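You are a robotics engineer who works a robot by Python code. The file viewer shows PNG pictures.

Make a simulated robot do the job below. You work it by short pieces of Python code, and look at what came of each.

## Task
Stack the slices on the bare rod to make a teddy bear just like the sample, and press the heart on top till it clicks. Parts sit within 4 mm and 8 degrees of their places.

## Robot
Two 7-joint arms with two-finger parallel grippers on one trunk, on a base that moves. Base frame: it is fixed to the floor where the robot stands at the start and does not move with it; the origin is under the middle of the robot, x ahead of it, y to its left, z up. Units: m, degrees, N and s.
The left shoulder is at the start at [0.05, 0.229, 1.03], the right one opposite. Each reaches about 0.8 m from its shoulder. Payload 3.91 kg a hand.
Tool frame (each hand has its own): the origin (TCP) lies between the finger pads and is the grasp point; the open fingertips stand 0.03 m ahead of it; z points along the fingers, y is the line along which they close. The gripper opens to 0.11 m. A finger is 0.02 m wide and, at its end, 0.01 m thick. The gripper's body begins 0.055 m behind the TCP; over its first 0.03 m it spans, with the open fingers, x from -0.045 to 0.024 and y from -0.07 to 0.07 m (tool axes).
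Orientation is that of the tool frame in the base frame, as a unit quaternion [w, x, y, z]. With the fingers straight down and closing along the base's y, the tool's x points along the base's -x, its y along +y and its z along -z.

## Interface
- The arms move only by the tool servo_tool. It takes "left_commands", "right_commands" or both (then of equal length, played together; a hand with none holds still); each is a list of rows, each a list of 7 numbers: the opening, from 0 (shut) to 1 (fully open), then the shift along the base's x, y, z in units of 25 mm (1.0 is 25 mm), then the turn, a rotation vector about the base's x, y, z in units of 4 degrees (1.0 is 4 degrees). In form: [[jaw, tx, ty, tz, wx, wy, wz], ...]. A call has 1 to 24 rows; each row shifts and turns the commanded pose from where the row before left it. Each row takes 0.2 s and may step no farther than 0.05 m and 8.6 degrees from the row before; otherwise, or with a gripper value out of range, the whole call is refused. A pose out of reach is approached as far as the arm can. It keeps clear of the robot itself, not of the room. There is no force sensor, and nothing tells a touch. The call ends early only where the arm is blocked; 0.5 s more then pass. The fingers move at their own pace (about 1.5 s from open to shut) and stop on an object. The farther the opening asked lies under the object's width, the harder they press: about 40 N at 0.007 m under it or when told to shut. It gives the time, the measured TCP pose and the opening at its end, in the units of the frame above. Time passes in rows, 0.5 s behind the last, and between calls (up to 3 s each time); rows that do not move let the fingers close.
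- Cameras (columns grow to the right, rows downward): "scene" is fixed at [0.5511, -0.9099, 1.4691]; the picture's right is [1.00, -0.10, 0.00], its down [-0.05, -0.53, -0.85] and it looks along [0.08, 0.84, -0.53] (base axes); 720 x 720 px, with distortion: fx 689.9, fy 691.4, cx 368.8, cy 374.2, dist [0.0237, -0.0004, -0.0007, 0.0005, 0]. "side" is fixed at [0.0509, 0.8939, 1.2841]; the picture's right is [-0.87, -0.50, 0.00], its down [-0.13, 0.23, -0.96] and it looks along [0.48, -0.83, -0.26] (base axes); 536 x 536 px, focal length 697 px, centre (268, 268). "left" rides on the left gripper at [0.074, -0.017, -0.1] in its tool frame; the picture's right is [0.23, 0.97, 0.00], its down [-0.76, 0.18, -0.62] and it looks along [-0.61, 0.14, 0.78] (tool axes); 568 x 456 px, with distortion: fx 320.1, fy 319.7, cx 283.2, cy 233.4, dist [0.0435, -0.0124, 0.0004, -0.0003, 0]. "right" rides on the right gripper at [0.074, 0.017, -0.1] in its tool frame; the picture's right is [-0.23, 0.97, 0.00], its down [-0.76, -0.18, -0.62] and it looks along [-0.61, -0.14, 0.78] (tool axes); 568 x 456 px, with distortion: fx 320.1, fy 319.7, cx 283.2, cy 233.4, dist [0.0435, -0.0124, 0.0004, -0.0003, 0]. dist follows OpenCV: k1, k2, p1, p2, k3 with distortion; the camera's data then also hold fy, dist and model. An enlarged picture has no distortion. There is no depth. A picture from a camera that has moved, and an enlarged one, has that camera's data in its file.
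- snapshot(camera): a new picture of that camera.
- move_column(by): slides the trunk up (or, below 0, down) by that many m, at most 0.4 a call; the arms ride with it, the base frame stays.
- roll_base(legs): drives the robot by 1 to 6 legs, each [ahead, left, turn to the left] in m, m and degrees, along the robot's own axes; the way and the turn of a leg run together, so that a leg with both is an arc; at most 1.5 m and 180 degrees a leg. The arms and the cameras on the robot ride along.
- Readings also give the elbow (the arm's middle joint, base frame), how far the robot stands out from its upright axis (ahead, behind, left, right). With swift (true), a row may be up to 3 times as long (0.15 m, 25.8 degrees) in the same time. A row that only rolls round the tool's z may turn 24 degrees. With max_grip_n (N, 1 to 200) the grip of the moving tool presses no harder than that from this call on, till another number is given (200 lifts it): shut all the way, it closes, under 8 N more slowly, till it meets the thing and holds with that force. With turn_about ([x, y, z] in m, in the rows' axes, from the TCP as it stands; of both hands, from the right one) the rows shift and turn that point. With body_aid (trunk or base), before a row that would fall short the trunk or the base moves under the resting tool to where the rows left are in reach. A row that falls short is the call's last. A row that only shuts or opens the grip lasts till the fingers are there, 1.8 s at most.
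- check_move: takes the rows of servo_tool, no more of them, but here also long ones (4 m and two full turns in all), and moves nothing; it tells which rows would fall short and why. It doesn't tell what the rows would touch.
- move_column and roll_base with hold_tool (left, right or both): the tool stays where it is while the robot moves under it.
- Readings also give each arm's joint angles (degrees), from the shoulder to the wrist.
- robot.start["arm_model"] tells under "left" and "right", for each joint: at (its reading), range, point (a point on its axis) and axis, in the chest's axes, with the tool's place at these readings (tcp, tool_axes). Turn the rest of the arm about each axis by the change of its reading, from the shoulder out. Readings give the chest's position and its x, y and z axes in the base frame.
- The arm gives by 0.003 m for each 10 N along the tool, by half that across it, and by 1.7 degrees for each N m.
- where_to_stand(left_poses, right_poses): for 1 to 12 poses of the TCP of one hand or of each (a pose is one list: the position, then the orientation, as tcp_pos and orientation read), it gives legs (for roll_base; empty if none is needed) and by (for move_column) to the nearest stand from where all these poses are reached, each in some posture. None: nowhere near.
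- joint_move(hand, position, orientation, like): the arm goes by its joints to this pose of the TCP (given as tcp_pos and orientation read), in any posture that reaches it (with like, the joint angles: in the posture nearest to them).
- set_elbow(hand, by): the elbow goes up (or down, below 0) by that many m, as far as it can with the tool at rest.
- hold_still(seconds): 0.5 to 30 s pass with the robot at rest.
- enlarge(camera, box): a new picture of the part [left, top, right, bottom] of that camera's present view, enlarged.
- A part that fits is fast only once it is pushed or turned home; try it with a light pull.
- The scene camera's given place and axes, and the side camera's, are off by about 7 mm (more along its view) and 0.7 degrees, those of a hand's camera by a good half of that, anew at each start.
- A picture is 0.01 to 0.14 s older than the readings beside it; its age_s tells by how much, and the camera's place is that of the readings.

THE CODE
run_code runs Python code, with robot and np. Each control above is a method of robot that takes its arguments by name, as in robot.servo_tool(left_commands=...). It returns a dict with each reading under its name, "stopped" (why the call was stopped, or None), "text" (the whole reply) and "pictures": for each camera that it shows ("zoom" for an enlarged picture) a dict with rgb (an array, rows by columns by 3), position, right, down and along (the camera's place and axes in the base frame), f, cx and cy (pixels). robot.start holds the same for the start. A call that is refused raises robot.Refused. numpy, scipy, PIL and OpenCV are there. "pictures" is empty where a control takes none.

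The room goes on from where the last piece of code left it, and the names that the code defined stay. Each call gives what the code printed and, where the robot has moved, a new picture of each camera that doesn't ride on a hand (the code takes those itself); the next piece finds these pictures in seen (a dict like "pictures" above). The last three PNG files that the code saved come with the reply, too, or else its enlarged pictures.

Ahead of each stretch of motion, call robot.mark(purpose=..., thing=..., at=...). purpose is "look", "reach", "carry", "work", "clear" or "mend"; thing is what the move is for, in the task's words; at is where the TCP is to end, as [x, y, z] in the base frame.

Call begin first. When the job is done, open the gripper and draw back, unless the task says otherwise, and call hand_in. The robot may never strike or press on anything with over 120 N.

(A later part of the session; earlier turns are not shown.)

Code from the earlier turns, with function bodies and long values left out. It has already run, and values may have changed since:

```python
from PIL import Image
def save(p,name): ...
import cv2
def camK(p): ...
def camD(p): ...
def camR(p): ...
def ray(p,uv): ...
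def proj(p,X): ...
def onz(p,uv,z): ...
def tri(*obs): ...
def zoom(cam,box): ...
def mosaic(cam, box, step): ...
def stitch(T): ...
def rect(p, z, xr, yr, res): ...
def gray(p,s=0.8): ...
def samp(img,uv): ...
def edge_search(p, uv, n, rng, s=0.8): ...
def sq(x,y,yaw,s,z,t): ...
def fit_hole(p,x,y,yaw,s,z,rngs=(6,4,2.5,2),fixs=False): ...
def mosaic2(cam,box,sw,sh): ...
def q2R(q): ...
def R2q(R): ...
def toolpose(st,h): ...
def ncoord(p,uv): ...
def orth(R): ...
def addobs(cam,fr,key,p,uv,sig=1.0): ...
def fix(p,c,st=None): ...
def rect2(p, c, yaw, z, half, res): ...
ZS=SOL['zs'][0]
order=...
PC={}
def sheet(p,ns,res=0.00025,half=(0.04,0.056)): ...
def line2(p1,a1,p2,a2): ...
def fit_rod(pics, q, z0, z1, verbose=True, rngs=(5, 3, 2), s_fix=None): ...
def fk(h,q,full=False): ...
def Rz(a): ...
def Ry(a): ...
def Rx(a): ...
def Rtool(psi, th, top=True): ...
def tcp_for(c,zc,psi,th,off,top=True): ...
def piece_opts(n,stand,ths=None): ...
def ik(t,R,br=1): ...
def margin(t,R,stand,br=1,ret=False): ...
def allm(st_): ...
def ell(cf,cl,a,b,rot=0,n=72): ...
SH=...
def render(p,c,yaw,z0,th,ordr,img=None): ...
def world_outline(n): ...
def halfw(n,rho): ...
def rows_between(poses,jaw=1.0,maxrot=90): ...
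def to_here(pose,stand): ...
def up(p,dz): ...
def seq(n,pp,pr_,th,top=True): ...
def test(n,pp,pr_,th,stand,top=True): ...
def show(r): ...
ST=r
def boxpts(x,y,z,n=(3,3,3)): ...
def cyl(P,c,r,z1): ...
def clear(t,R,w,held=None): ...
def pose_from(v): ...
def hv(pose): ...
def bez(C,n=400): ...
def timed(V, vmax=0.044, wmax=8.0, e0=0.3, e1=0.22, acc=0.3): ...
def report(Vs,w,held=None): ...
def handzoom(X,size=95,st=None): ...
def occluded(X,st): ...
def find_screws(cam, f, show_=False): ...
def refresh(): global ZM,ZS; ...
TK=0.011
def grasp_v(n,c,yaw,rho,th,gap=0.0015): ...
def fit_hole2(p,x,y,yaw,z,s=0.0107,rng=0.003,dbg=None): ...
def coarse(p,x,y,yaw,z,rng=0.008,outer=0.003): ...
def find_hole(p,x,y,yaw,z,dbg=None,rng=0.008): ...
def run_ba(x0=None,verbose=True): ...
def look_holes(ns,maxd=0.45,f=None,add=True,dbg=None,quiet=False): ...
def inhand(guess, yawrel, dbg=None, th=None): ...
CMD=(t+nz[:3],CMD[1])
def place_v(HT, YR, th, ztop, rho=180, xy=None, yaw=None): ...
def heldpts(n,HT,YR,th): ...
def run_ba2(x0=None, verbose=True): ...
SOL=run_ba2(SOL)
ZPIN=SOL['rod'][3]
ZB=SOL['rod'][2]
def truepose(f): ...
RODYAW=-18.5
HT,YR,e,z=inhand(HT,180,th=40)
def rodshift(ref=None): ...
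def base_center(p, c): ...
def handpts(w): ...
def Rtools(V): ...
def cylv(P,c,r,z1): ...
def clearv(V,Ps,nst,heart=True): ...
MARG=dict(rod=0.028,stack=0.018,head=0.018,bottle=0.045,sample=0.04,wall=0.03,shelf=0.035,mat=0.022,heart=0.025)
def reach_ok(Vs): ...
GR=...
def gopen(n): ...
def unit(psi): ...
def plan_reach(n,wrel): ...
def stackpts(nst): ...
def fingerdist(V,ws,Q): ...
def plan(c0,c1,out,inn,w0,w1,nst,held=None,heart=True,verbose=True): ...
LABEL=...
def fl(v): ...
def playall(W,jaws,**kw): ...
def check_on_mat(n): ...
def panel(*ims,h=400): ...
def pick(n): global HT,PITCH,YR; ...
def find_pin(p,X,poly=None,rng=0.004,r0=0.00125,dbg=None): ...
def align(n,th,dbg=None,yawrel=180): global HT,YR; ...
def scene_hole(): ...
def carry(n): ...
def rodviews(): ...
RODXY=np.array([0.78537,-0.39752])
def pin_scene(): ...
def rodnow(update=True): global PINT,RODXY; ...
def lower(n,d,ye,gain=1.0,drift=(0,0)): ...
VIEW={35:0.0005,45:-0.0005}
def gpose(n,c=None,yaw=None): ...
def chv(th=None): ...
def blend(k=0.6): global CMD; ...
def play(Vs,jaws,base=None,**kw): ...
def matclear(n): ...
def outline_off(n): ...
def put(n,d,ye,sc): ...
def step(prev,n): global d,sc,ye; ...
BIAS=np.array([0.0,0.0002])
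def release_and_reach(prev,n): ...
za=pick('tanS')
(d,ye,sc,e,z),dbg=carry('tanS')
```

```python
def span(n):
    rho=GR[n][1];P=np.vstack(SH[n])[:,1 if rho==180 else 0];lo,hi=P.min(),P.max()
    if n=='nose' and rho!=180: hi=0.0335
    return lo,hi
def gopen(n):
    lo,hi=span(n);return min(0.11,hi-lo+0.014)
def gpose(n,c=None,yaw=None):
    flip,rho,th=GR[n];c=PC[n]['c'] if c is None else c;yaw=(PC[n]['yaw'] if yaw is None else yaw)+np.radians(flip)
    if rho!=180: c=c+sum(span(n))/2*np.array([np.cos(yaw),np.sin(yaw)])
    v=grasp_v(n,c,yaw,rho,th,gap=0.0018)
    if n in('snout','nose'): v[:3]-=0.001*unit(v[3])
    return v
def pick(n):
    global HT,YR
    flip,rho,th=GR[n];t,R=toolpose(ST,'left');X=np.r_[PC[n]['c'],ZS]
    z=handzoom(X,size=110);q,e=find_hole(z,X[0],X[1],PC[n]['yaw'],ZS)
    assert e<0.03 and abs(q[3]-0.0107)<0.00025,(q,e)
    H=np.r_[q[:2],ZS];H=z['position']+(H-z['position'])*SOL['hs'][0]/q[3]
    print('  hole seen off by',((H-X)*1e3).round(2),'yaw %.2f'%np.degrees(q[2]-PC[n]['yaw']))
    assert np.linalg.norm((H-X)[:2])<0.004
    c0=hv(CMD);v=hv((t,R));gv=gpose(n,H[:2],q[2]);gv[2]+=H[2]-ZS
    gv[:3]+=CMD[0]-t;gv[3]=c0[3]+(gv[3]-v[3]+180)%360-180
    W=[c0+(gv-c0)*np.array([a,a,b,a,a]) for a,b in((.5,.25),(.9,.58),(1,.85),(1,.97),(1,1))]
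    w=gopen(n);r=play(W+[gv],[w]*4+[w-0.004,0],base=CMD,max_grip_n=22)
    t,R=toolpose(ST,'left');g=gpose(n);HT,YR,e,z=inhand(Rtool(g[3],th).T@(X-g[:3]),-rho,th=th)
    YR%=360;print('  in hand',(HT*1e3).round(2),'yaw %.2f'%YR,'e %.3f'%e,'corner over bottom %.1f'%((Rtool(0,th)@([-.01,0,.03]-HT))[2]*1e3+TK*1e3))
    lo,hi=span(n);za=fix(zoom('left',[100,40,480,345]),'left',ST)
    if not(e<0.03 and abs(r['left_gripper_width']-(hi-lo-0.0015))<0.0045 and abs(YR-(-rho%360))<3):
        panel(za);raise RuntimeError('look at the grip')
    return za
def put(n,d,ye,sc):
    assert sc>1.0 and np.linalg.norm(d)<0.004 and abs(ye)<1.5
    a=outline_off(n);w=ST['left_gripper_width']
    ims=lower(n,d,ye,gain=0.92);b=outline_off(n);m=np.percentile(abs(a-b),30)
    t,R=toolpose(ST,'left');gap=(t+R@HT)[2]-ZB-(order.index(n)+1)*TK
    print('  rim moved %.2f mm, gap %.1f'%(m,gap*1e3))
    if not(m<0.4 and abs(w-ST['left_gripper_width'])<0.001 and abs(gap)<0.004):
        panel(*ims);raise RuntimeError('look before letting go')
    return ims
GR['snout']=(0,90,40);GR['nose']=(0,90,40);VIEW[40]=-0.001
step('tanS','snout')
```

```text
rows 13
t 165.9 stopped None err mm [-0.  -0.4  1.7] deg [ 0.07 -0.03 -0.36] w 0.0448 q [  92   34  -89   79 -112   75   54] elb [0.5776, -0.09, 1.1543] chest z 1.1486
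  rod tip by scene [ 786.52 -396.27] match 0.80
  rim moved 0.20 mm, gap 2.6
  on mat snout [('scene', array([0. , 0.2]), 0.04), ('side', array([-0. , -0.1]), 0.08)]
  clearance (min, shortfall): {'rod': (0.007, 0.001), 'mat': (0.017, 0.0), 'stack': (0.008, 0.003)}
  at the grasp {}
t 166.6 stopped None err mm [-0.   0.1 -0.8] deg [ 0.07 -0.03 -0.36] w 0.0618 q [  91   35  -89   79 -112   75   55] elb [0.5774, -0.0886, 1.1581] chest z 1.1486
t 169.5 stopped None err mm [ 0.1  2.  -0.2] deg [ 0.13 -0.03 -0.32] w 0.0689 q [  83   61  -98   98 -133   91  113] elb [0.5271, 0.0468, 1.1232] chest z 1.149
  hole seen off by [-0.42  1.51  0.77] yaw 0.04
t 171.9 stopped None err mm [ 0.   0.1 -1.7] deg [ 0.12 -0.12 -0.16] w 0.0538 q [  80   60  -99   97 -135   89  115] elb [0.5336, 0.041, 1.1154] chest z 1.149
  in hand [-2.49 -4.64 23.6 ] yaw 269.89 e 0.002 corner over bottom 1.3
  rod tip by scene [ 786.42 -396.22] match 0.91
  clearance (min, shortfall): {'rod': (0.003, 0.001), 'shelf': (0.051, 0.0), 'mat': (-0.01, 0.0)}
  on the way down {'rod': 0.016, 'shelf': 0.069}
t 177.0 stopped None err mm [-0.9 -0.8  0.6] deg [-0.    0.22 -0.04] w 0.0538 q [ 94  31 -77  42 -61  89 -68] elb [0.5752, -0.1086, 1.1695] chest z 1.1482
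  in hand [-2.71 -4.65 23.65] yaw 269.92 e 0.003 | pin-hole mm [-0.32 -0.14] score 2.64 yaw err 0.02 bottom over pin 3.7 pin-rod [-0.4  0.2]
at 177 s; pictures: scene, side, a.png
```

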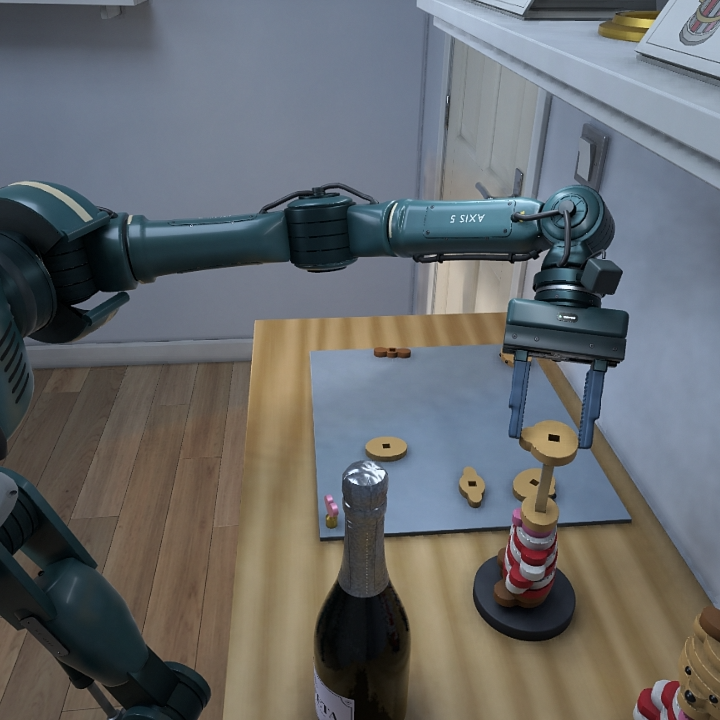

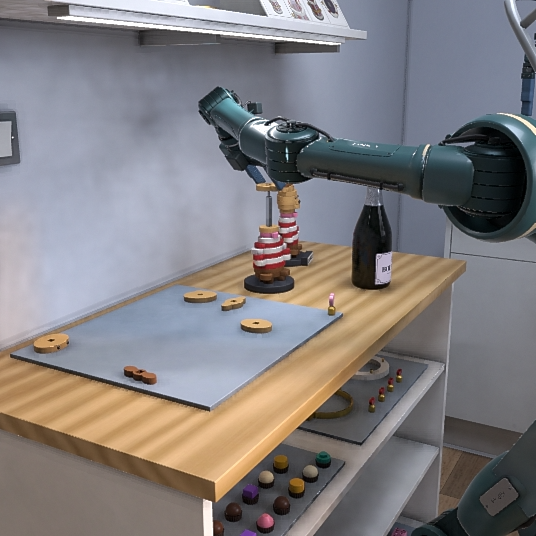

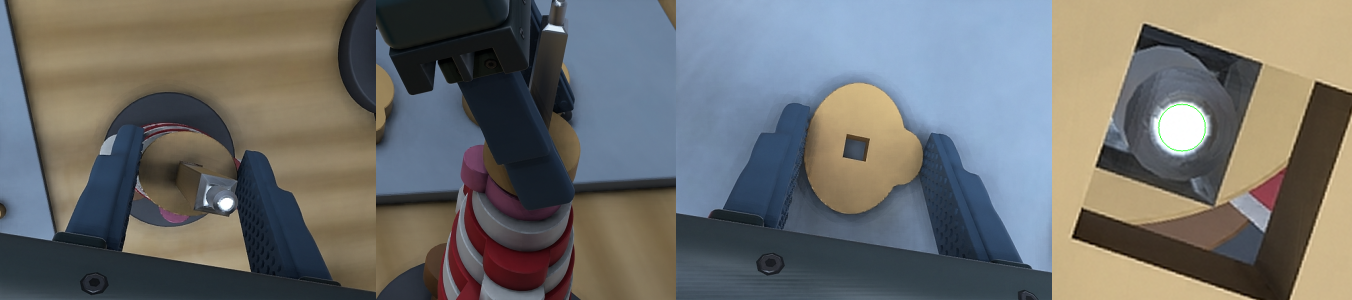

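```python
ims=put('snout',d,ye,sc);panel(*ims,h=300)
def stackpts(nst):
    P=[]
    for k in range(nst):
        Q=np.vstack([e[::5] for e in SH[order[k]]])@Rz(np.radians(RODYAW+180))[:2,:2].T+RODXY
        P.append(np.c_[Q,np.full(len(Q),ZB+(k+1)*TK)])
        if k==nst-1: P.append(np.c_[Q,np.full(len(Q),ZB+(k+.4)*TK)])
    return np.vstack(P)
def fingerdist(V,ws,Q):
    L=(Q[None]-V[:,None,:3])@Rtools(V);w=ws[:,None];y=abs(L[...,1]);x=L[...,0];z=L[...,2]
    def bd(dx,dy,dz): return np.sqrt(np.maximum(dx,0)**2+np.maximum(dy,0)**2+np.maximum(dz,0)**2)+np.minimum(np.maximum(np.maximum(dx,dy),dz),0)
    f=bd(abs(x)-.011,abs(y-w/2-.007)-.007,abs(z+.0125)-.0425)
    b=bd(abs(x)-.024,y-.072,abs(z+.09)-.035);m=bd(abs(x+.035)-.011,y-.045,abs(z+.10)-.025)
    c=bd(np.hypot(x,y)-.045,0*x-1,abs(z+.155)-.035);s=np.sqrt(x*x+y*y+(z+.19)**2)-.065
    return np.minimum.reduce([f,b,m,c,s]).min(1)
Q=np.vstack([stackpts(12),np.c_[np.tile(RODXY,(12,1)),np.linspace(0.99,ZPIN,12)]])
for th in(20,24,27,30,33,36,40):
    GR['nose']=(0,90,th);g=gpose('nose');V=np.array([g+[0,0,h,0,0] for h in(0,.026,.05)])
    pv=place_v(np.array([-.003,-.004,.023]),270,th,ZPIN+TK+0.0035)
    print(th,fingerdist(V,np.full(3,.073),Q).round(3),'shelf',clearv(pv[None],handpts(.06)[None],0)['shelf'].round(3))
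```

```text
rows 13
t 179.9 stopped None err mm [-0.2  1.4 -1.2] deg [0.18 0.22 0.02] w 0.0538 q [ 86  33 -77  46 -62  82 -72] elb [0.5752, -0.0979, 1.1318] chest z 1.1482
  rod tip by scene [ 786.42 -396.27] match 0.91
  rim moved 0.01 mm, gap -0.3
20 [0.051 0.058 0.066] shelf [0.038]
24 [0.044 0.048 0.057] shelf [0.042]
27 [0.036 0.042 0.051] shelf [0.046]
30 [0.028 0.035 0.044] shelf [0.05]
33 [0.02  0.031 0.037] shelf [0.055]
36 [0.013 0.027 0.031] shelf [0.061]
40 [0.005 0.021 0.024] shelf [0.07]
at 180 s; pictures: scene, side, a.png
```

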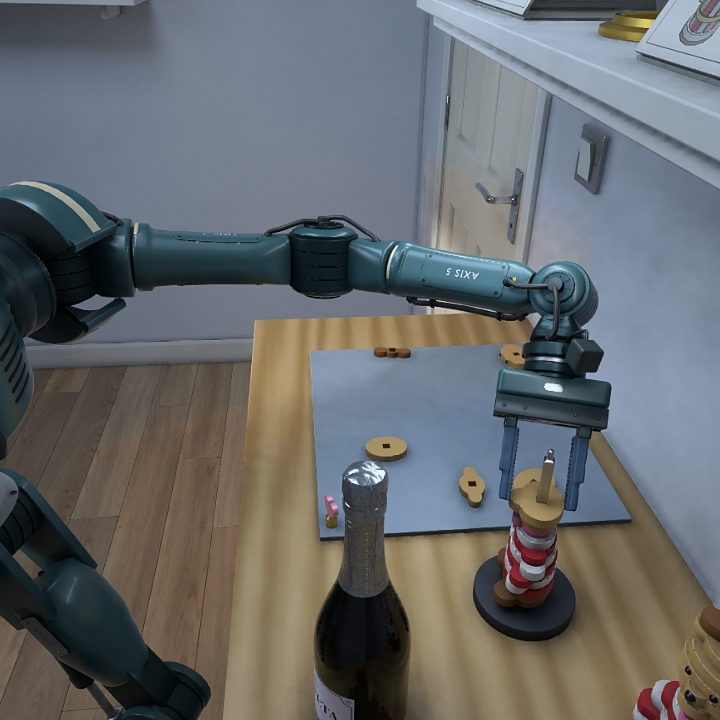

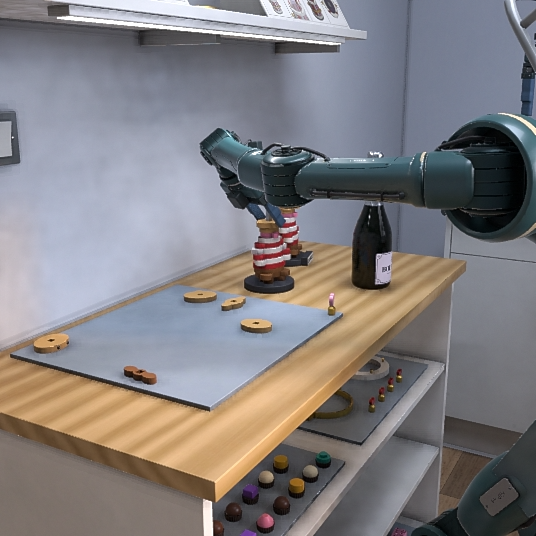

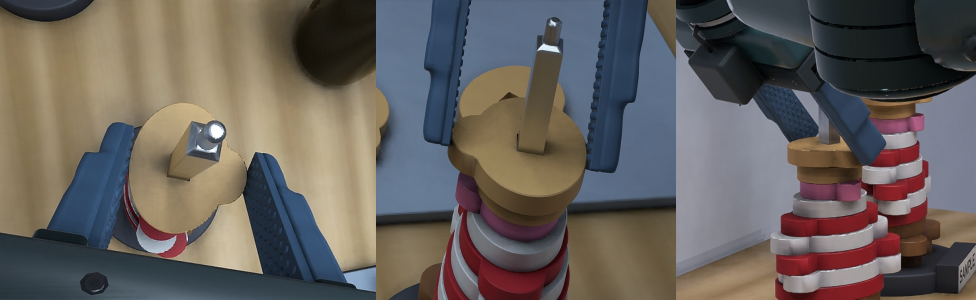

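```python
GR['nose']=(0,90,28);MARG['stack']=0.024
def gpose(n,c=None,yaw=None):
    flip,rho,th=GR[n];c=PC[n]['c'] if c is None else c;yaw=(PC[n]['yaw'] if yaw is None else yaw)+np.radians(flip)
    if rho!=180: c=c+sum(span(n))/2*np.array([np.cos(yaw),np.sin(yaw)])
    v=grasp_v(n,c,yaw,rho,th,gap=0.0018 if n!='nose' else 0.0014)
    if n=='nose': v[:3]-=0.002*unit(v[3])
    return v
release_and_reach('snout','nose')
zb_=fix(zoom('left',[100,20,480,325]),'left',ST)
za=pick('nose');panel(zb_,za,h=400)
```

```text
on mat nose [('scene', array([ 0.1, -0.3]), 0.13), ('side', array([-0. , -0.2]), 0.08)]
  clearance (min, shortfall): {'rod': (0.024, 0.003), 'mat': (0.016, 0.0), 'stack': (0.009, 0.002)}
  at the grasp {'rod': 0.043}
t 180.7 stopped None err mm [-0.1  1.1 -0.9] deg [-0.36  0.28 -0.06] w 0.0728 q [ 85  33 -77  46 -62  82 -72] elb [0.5757, -0.0981, 1.1312] chest z 1.1482
t 185.6 stopped None err mm [-1.  -2.   0.3] deg [-0.05 -0.18 -0.13] w 0.0728 q [  87   36 -100   61 -114   81   97] elb [0.5753, -0.0801, 1.1326] chest z 1.1488
  hole seen off by [-0.43 -0.89  0.44] yaw -0.50
t 187.8 stopped None err mm [-0.6  1.8  0. ] deg [-0.07 -0.13 -0.28] w 0.0575 q [  85   36 -101   59 -115   78   97] elb [0.5708, -0.081, 1.1197] chest z 1.1488
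  in hand [-4.88 -4.36 22.28] yaw 270.15 e 0.002 corner over bottom 1.8
at 188 s; pictures: scene, side, a.png
```

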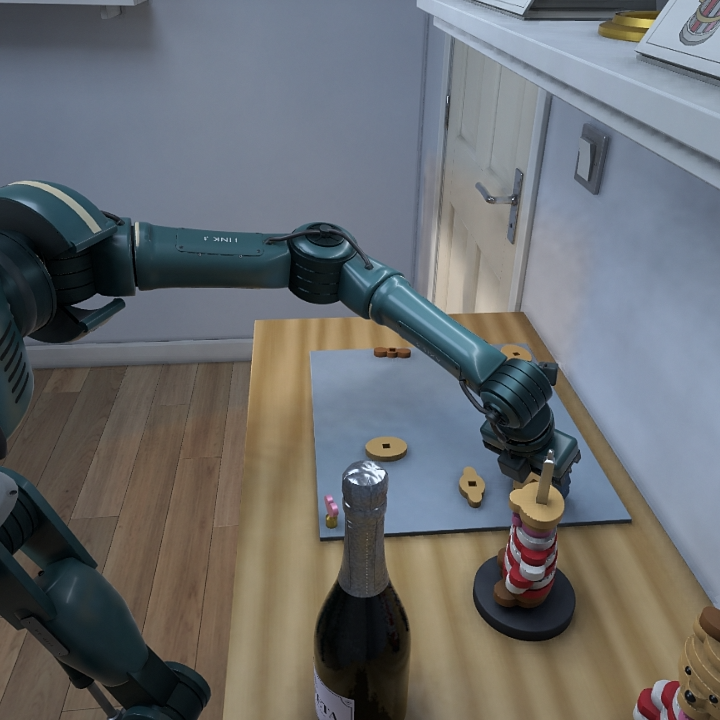

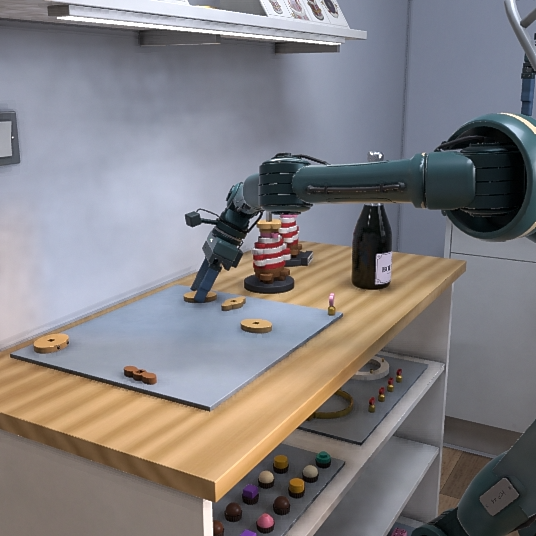

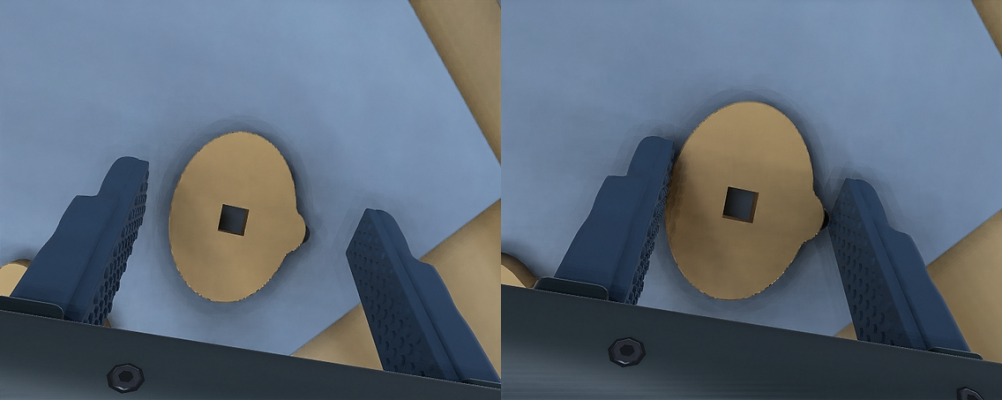

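```python
VIEW[28]=0.0005
(d,ye,sc,e,z),dbg=carry('nose');zq=scene_hole();panel(z,dbg[1],zq,h=320)
```

```text
rod tip by scene [ 786.42 -396.17] match 0.96
  clearance (min, shortfall): {'rod': (0.007, 0.005), 'shelf': (0.032, 0.003), 'mat': (-0.011, 0.0), 'stack': (0.023, 0.001)}
  on the way down {'rod': 0.018, 'shelf': 0.047}
t 193.0 stopped None err mm [ 2.  -1.7  1.3] deg [-0.42  0.18 -0.08] w 0.0571 q [ 96  26 -77  39 -72  93 -66] elb [0.5766, -0.136, 1.1855] chest z 1.15
  in hand [-4.99 -4.35 22.31] yaw 270.16 e 0.004 | pin-hole mm [-1.42  1.3 ] score 3.20 yaw err 0.07 bottom over pin 4.4 pin-rod [ 0.9 -1. ]
  scene: rod-hole [-2.05  0.42] yaw -18.3 e 0.016
at 193 s; pictures: scene, side, a.png
```

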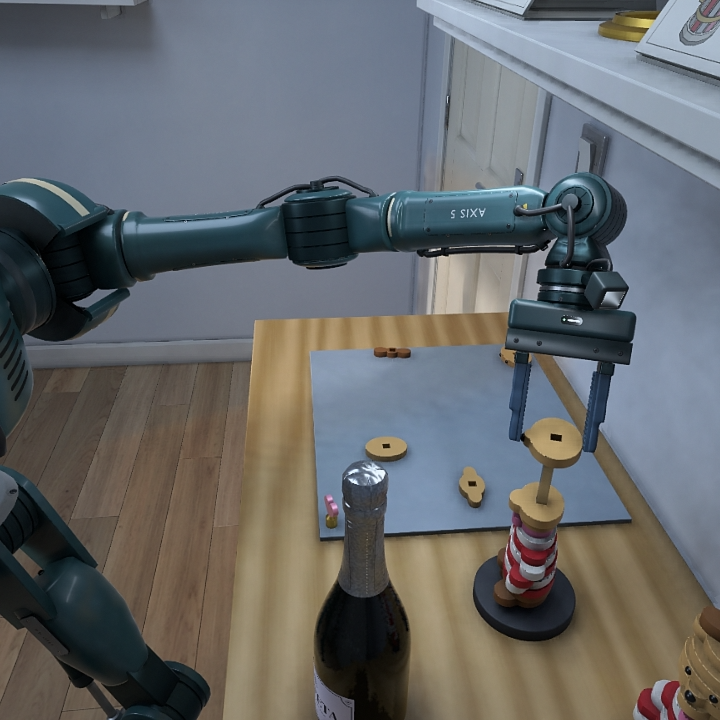

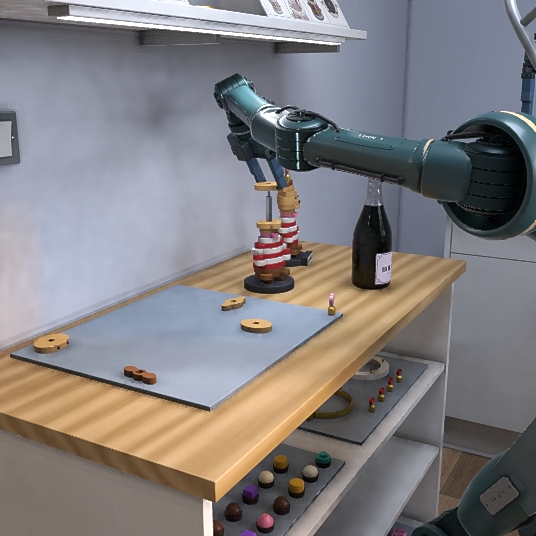

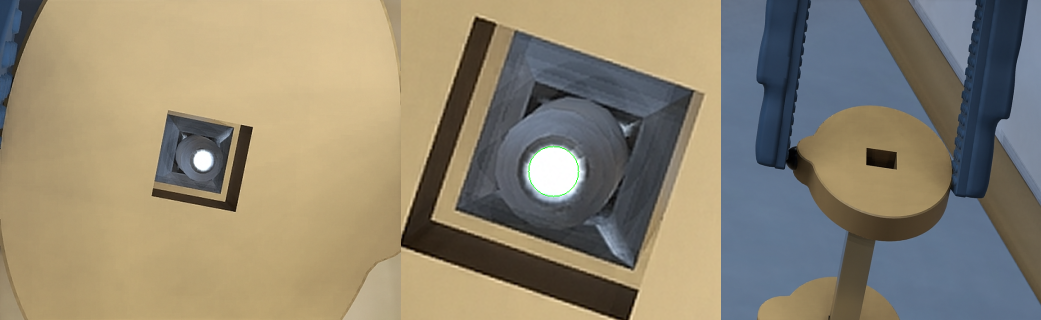

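```python
GR['eyes']=(0,180,40);VIEW[40]=-0.0005
step('nose','eyes')
```

```text
rows 12
t 195.6 stopped None err mm [0.  0.6 0.5] deg [-0.18  0.08 -0.05] w 0.0571 q [ 89  29 -78  45 -73  87 -66] elb [0.5767, -0.1186, 1.1501] chest z 1.15
  rod tip by scene [ 786.27 -396.47] match 0.85
  rim moved 0.01 mm, gap 1.4
  on mat eyes [('scene', array([-0. ,  0.2]), 0.03), ('side', array([-0.1, -0.1]), 0.1)]
  clearance (min, shortfall): {'rod': (0.026, 0.002), 'wall': (0.047, 0.0), 'mat': (0.017, 0.0), 'stack': (0.008, 0.003)}
  at the grasp {'wall': 0.047}
t 196.4 stopped None err mm [-1.1 -0.3  0.2] deg [-0.18  0.08 -0.05] w 0.0738 q [ 89  29 -78  46 -73  87 -66] elb [0.5767, -0.1186, 1.1501] chest z 1.15
t 200.7 stopped None err mm [-0.5  1.3 -0.4] deg [ 0.12 -0.28 -0.19] w 0.0824 q [  73   72  -87   50 -100   38   22] elb [0.4972, 0.0948, 1.1149] chest z 1.1526
  hole seen off by [-0.49  1.07 -0.21] yaw -0.20
t 203.0 stopped None err mm [ 0.2 -1.  -1.7] deg [ 0.12 -0.28 -0.18] w 0.0668 q [ 69  69 -87  47 -98  34  21] elb [0.499, 0.0852, 1.108] chest z 1.1526
  in hand [-3.83 -0.17 21.01] yaw 180.03 e 0.003 corner over bottom 0.1
  rod tip by scene [ 786.42 -396.27] match 0.91
  clearance (min, shortfall): {'rod': (0.018, 0.002), 'wall': (0.047, 0.0), 'shelf': (0.058, 0.0), 'mat': (-0.01, 0.0), 'stack': (0.057, 0.0)}
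  on the way down {'rod': 0.026}
t 207.0 stopped None err mm [-0.7  1.2 -0.8] deg [-0.15 -0.04 -0.27] w 0.0668 q [  95   38  -83   89 -120   78   59] elb [0.5719, -0.0669, 1.1752] chest z 1.1497
  in hand [-3.84 -0.18 21.  ] yaw 180.02 e 0.005 | pin-hole mm [ 0.52 -0.67] score 2.19 yaw err 0.27 bottom over pin 2.9 pin-rod [-0.4  1.4]
at 207 s; pictures: scene, side, a.png
```

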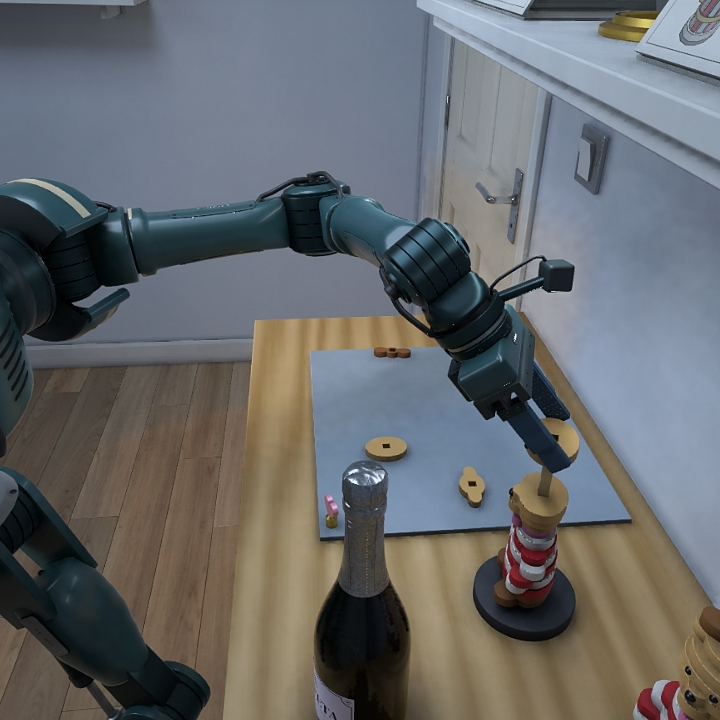

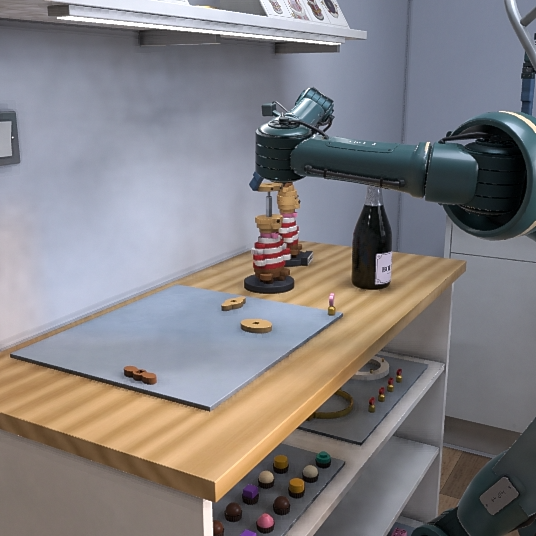

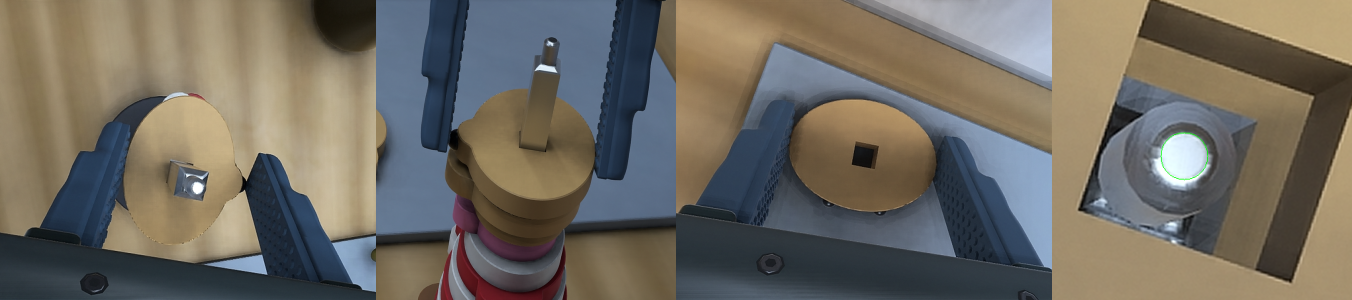

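```python
def gpose(n,c=None,yaw=None):
    flip,rho,th=GR[n];c=PC[n]['c'] if c is None else c;yaw=(PC[n]['yaw'] if yaw is None else yaw)+np.radians(flip)
    if rho!=180: c=c+sum(span(n))/2*np.array([np.cos(yaw),np.sin(yaw)])
    return grasp_v(n,c,yaw,rho,th,gap=0.0023)
GR['tanel']=(0,180,38);VIEW[38]=-0.0003
step('eyes','tanel')
```

```text
rows 11
t 209.5 stopped None err mm [ 1.  -0.2  1. ] deg [-0.15 -0.04 -0.53] w 0.0668 q [  90   39  -85   90 -125   74   62] elb [0.5742, -0.0657, 1.1503] chest z 1.1497
  rod tip by scene [ 786.52 -396.22] match 0.93
  rim moved 0.01 mm, gap 2.0
  on mat tanel [('scene', array([0. , 0.1]), 0.05), ('side', array([-0.1, -0. ]), 0.08)]
  clearance (min, shortfall): {'rod': (0.033, 0.0), 'mat': (0.017, 0.0), 'stack': (0.008, 0.004)}
  at the grasp {}
t 210.2 stopped None err mm [-0.2 -2.1  1.1] deg [-0.07  0.05 -0.4 ] w 0.0839 q [  90   39  -85   90 -125   74   62] elb [0.5782, -0.0687, 1.1515] chest z 1.1497
t 213.3 stopped None err mm [ 1.7  1.6 -0.4] deg [-0.49  0.24 -0.09] w 0.0737 q [ 70  91 -88 101 -56  52 -69] elb [0.4158, 0.153, 1.144] chest z 1.1494
  hole seen off by [0.39 0.85 1.36] yaw -0.13
t 215.6 stopped None err mm [-0.6  0.9 -1.1] deg [-0.05  0.02  0.04] w 0.059 q [ 68  90 -90 100 -56  49 -71] elb [0.4209, 0.1511, 1.1413] chest z 1.1494
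  in hand [-5.37 -0.15 24.31] yaw 179.91 e 0.002 corner over bottom 3.7
  rod tip by scene [ 786.47 -396.27] match 0.91
  clearance (min, shortfall): {'rod': (0.016, 0.001), 'mat': (-0.011, 0.0), 'stack': (0.046, 0.0)}
  on the way down {'rod': 0.022}
t 218.8 stopped None err mm [ 0.6  1.6 -3.1] deg [-0.37 -0.06 -0.35] w 0.059 q [  98   38  -85   87 -116   78   57] elb [0.5712, -0.0702, 1.1837] chest z 1.1482
  in hand [-5.45 -0.17 24.28] yaw 179.88 e 0.004 | pin-hole mm [-1.12 -0.52] score 2.22 yaw err 0.38 bottom over pin 1.4 pin-rod [-0.7  1.7]
at 219 s; pictures: scene, side, a.png
```

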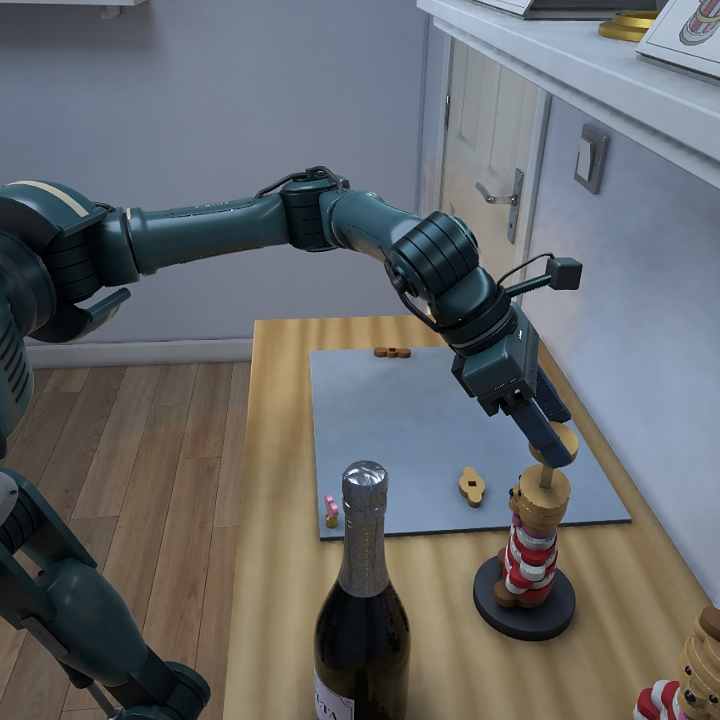

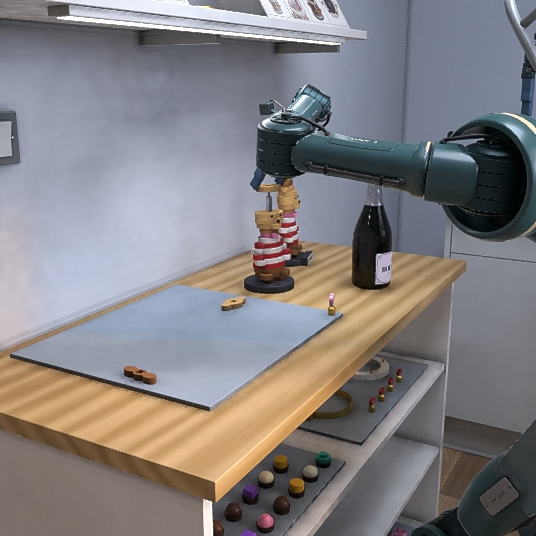

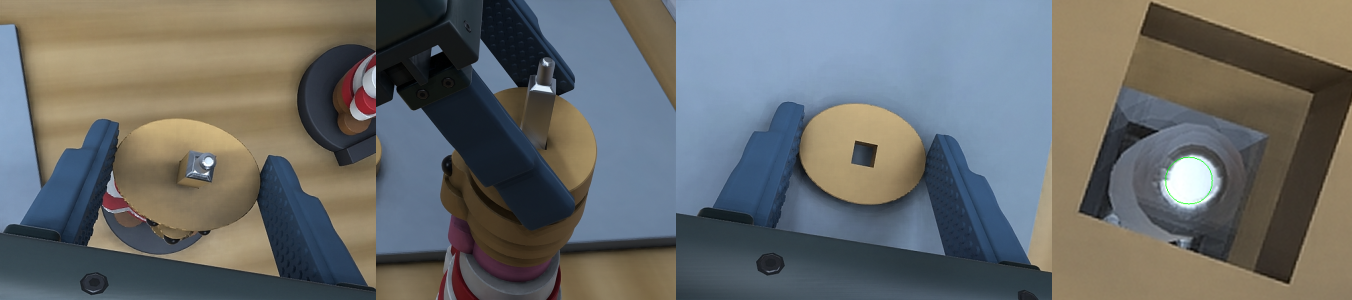

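```python
def carry(n):
    k=order.index(n);flip,rho,th=GR[n];rodnow()
    pv=place_v(HT,YR,th,ZPIN+TK+0.005,xy=RODXY+BIAS);c0=hv(CMD)
    pv[:3]+=VIEW.get(th,-0.001)*unit(pv[3])+0.0006*unit(pv[3]+90)
    V,bad=plan(c0,pv,[0,0,0.06],[0,0,0.042],ST['left_gripper_width'],ST['left_gripper_width'],k,held=heldpts(n,HT,YR,th))
    W=timed(V,e0=.3,e1=.1,acc=.22);end=pv.copy();end[2]-=ZPIN+0.005-ZB-k*TK
    assert bad<0.006,bad
    assert reach_ok(list(W)+[(pv+end)/2,end])
    robot.mark(purpose='carry',thing=LABEL[n],at=fl(end))
    playall(W,0)
    dbg=[];res=align(n,th,dbg,yawrel=YR);return res,dbg
GR['tears']=(0,180,38)
step('tanel','tears')
```

```text
rows 10
t 221.2 stopped None err mm [ 0.3 -0.   1.7] deg [-0.41 -0.27 -0.36] w 0.059 q [  93   38  -86   89 -120   75   61] elb [0.5739, -0.069, 1.1654] chest z 1.1482
  rod tip by scene [ 786.52 -396.17] match 0.86
  rim moved 0.01 mm, gap 2.7
  on mat tears [('scene', array([-0.,  0.]), 0.02), ('side', array([-0. , -0.2]), 0.13)]
  clearance (min, shortfall): {'rod': (0.028, 0.0), 'mat': (0.017, 0.0), 'stack': (0.005, 0.001)}
  at the grasp {}
t 221.8 stopped None err mm [-0.7 -1.2  0.5] deg [-0.41 -0.27 -0.36] w 0.0756 q [  93   38  -87   89 -121   75   61] elb [0.5746, -0.0685, 1.1629] chest z 1.1482
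t 224.3 stopped None err mm [-0.5  1.7 -0.9] deg [-0.18  0.05 -0.14] w 0.086 q [  79   64  -94  107 -137   66   79] elb [0.5219, 0.0587, 1.1177] chest z 1.1517
  hole seen off by [0.81 0.83 0.64] yaw -0.23
t 226.4 stopped None err mm [ 0.7 -1.8  0.8] deg [-0.25 -0.06 -0.19] w 0.0709 q [  76   63  -95  105 -140   64   81] elb [0.5243, 0.0535, 1.1117] chest z 1.1517
  in hand [-6.57 -0.16 23.19] yaw 179.96 e 0.002 corner over bottom 3.5
  rod tip by scene [ 786.47 -396.22] match 0.91
  clearance (min, shortfall): {'rod': (0.005, 0.001), 'mat': (-0.011, 0.0), 'stack': (0.024, 0.0)}
t 229.2 stopped None err mm [ 0.8  0.3 -0.5] deg [-0.32 -0.18 -0.15] w 0.0709 q [  98   38  -86   86 -116   78   57] elb [0.5718, -0.0734, 1.1866] chest z 1.1482
  in hand [-6.5  -0.16 23.13] yaw 180.03 e 0.006 | pin-hole mm [-0.48  0.18] score 2.39 yaw err 0.09 bottom over pin 4.8 pin-rod [0.3 1.2]
at 229 s; pictures: scene, side, a.png
```

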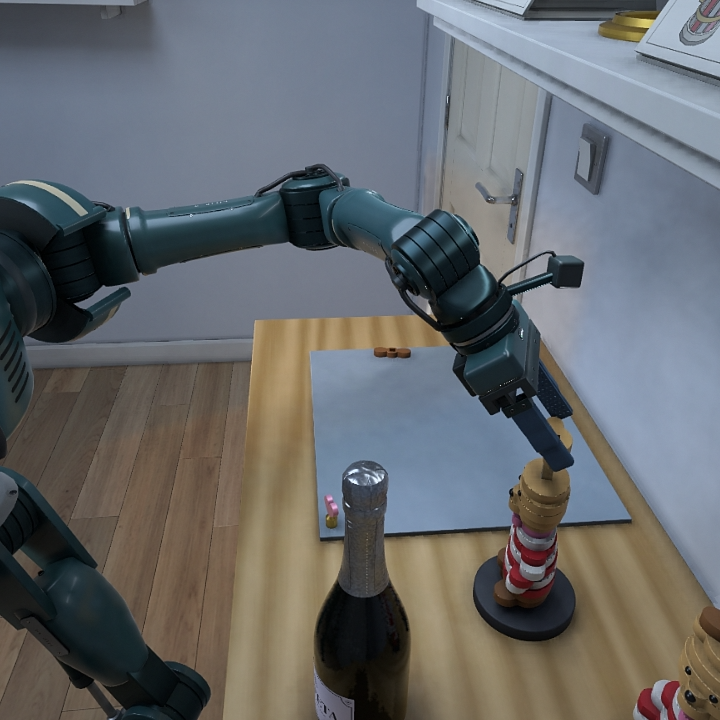

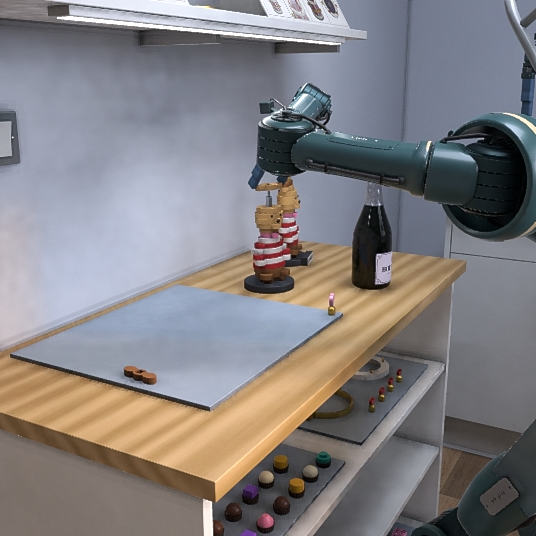

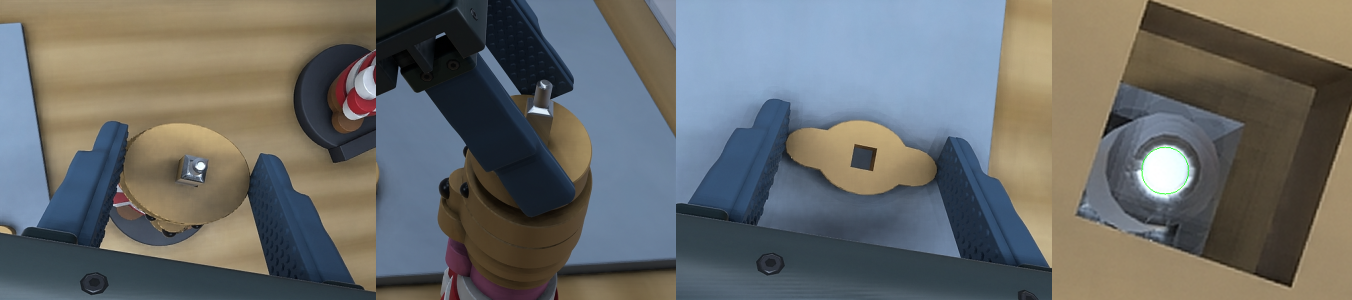

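```python
GR['bears']=(0,180,28);ENDGAP=0.0005
step('tears','bears')
```

```text
rows 9
t 231.5 stopped None err mm [-1.3 -0.7  1.5] deg [-0.49 -0.52 -0.27] w 0.0709 q [  95   38  -87   88 -119   76   60] elb [0.5741, -0.0678, 1.1725] chest z 1.1482
  rod tip by scene [ 786.47 -396.22] match 0.87
  rim moved 0.01 mm, gap 2.1
  on mat bears [('scene', array([0.1, 0.2]), 0.05), ('side', array([-0. , -0.1]), 0.08)]
  clearance (min, shortfall): {'rod': (0.027, 0.001), 'mat': (0.017, 0.0), 'stack': (0.008, 0.003)}
  at the grasp {}
t 232.2 stopped None err mm [-1.5 -0.4  0. ] deg [-0.39  0.09 -0.26] w 0.088 q [  95   38  -87   88 -119   76   60] elb [0.5713, -0.0711, 1.1707] chest z 1.1482
t 235.9 stopped None err mm [ 0.6 -0.9 -0. ] deg [-0.2   0.19 -0.05] w 0.0798 q [  74   86  -91   47  -53   89 -115] elb [0.4366, 0.1407, 1.1348] chest z 1.1483
  hole seen off by [ 0.51 -0.13 -0.03] yaw -0.69
t 238.1 stopped None err mm [ 0.9 -0.3 -2.1] deg [-0.13  0.29 -0.03] w 0.0648 q [  71   84  -95   43  -49   86 -120] elb [0.4471, 0.1328, 1.1312] chest z 1.1509
  in hand [-4.87 -0.15 22.15] yaw 179.86 e 0.003 corner over bottom 1.7
  rod tip by scene [ 786.42 -396.27] match 0.83
  clearance (min, shortfall): {'rod': (0.005, 0.001), 'shelf': (0.035, 0.0), 'mat': (-0.011, 0.0), 'stack': (0.025, 0.0)}
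t 242.2 stopped None err mm [1.4 2.1 1.5] deg [-0.23 -0.12 -0.32] w 0.0648 q [ 101   33  -88   76 -104   82   50] elb [0.5718, -0.0938, 1.2039] chest z 1.1501
  in hand [-4.97 -0.14 22.24] yaw 179.90 e 0.005 | pin-hole mm [-2.14 -1.23] score 2.45 yaw err 0.28 bottom over pin 5.9 pin-rod [-0.1  1.3]
at 242 s; pictures: scene, side, a.png
```

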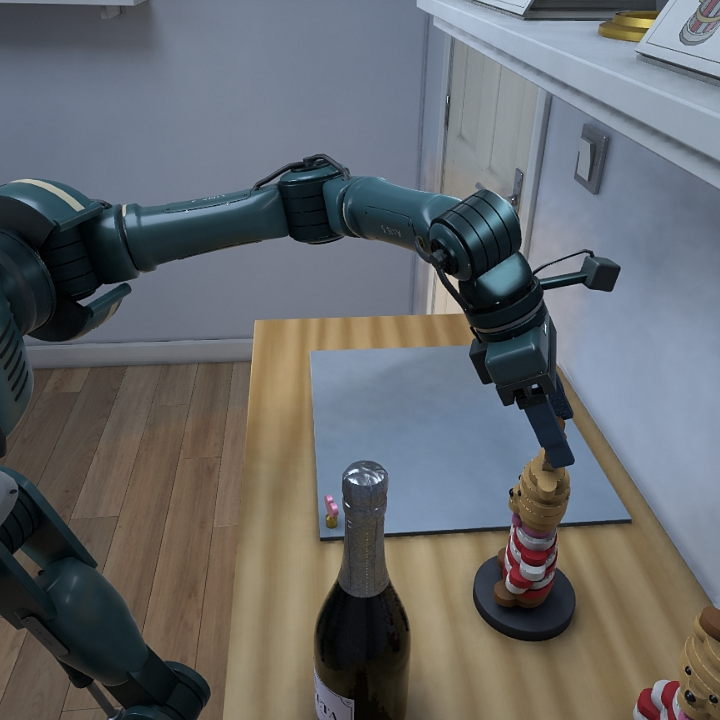

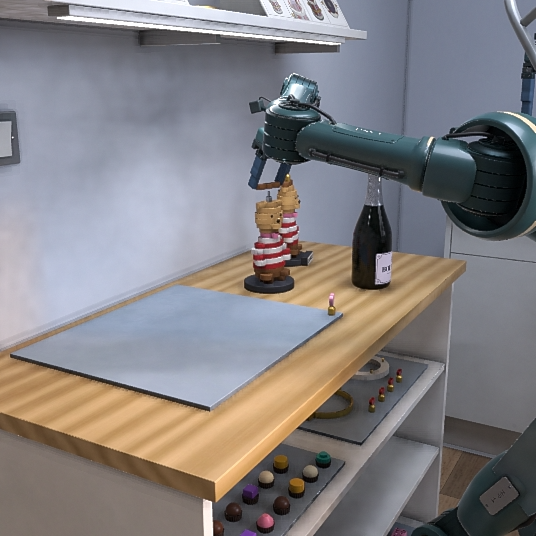

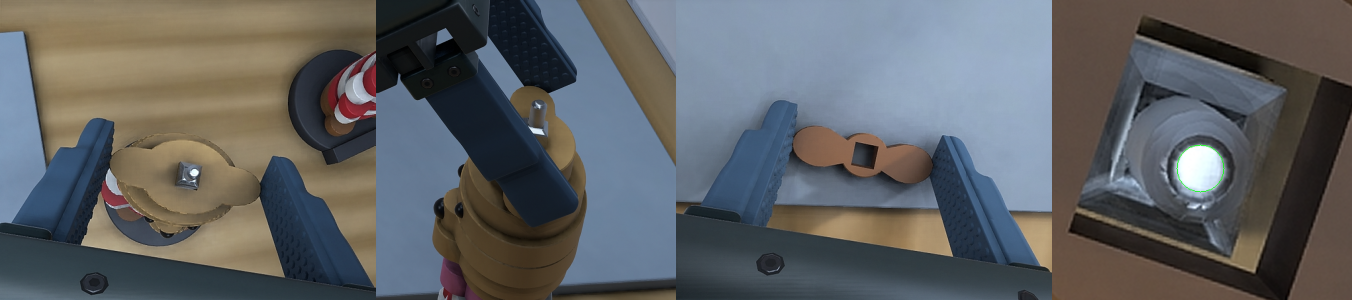

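```python
ims=put('bears',d,ye,sc);panel(*ims,h=320)
HS_=fix(zoom('scene',[270,450,390,570]),'scene');HD_=fix(zoom('side',[287,260,377,350]),'side')
Image.fromarray(np.hstack([cv2.resize(HS_['rgb'][250:480,290:440],None,fx=3,fy=3,interpolation=cv2.INTER_CUBIC),cv2.resize(HD_['rgb'][180:350,215:325],None,fx=690/170,fy=690/170,interpolation=cv2.INTER_CUBIC)])).save('b.png')
```

```text
rows 7
t 244.0 stopped None err mm [-0.2  0.7 -0.4] deg [-0.19 -0.21  0.14] w 0.0648 q [  99   34  -89   78 -106   80   52] elb [0.5738, -0.0902, 1.1914] chest z 1.15
  rod tip by scene [ 795.77 -401.62] match 0.58
  rim moved 0.01 mm, gap 0.2
at 244 s; pictures: scene, side, a.png, b.png
```

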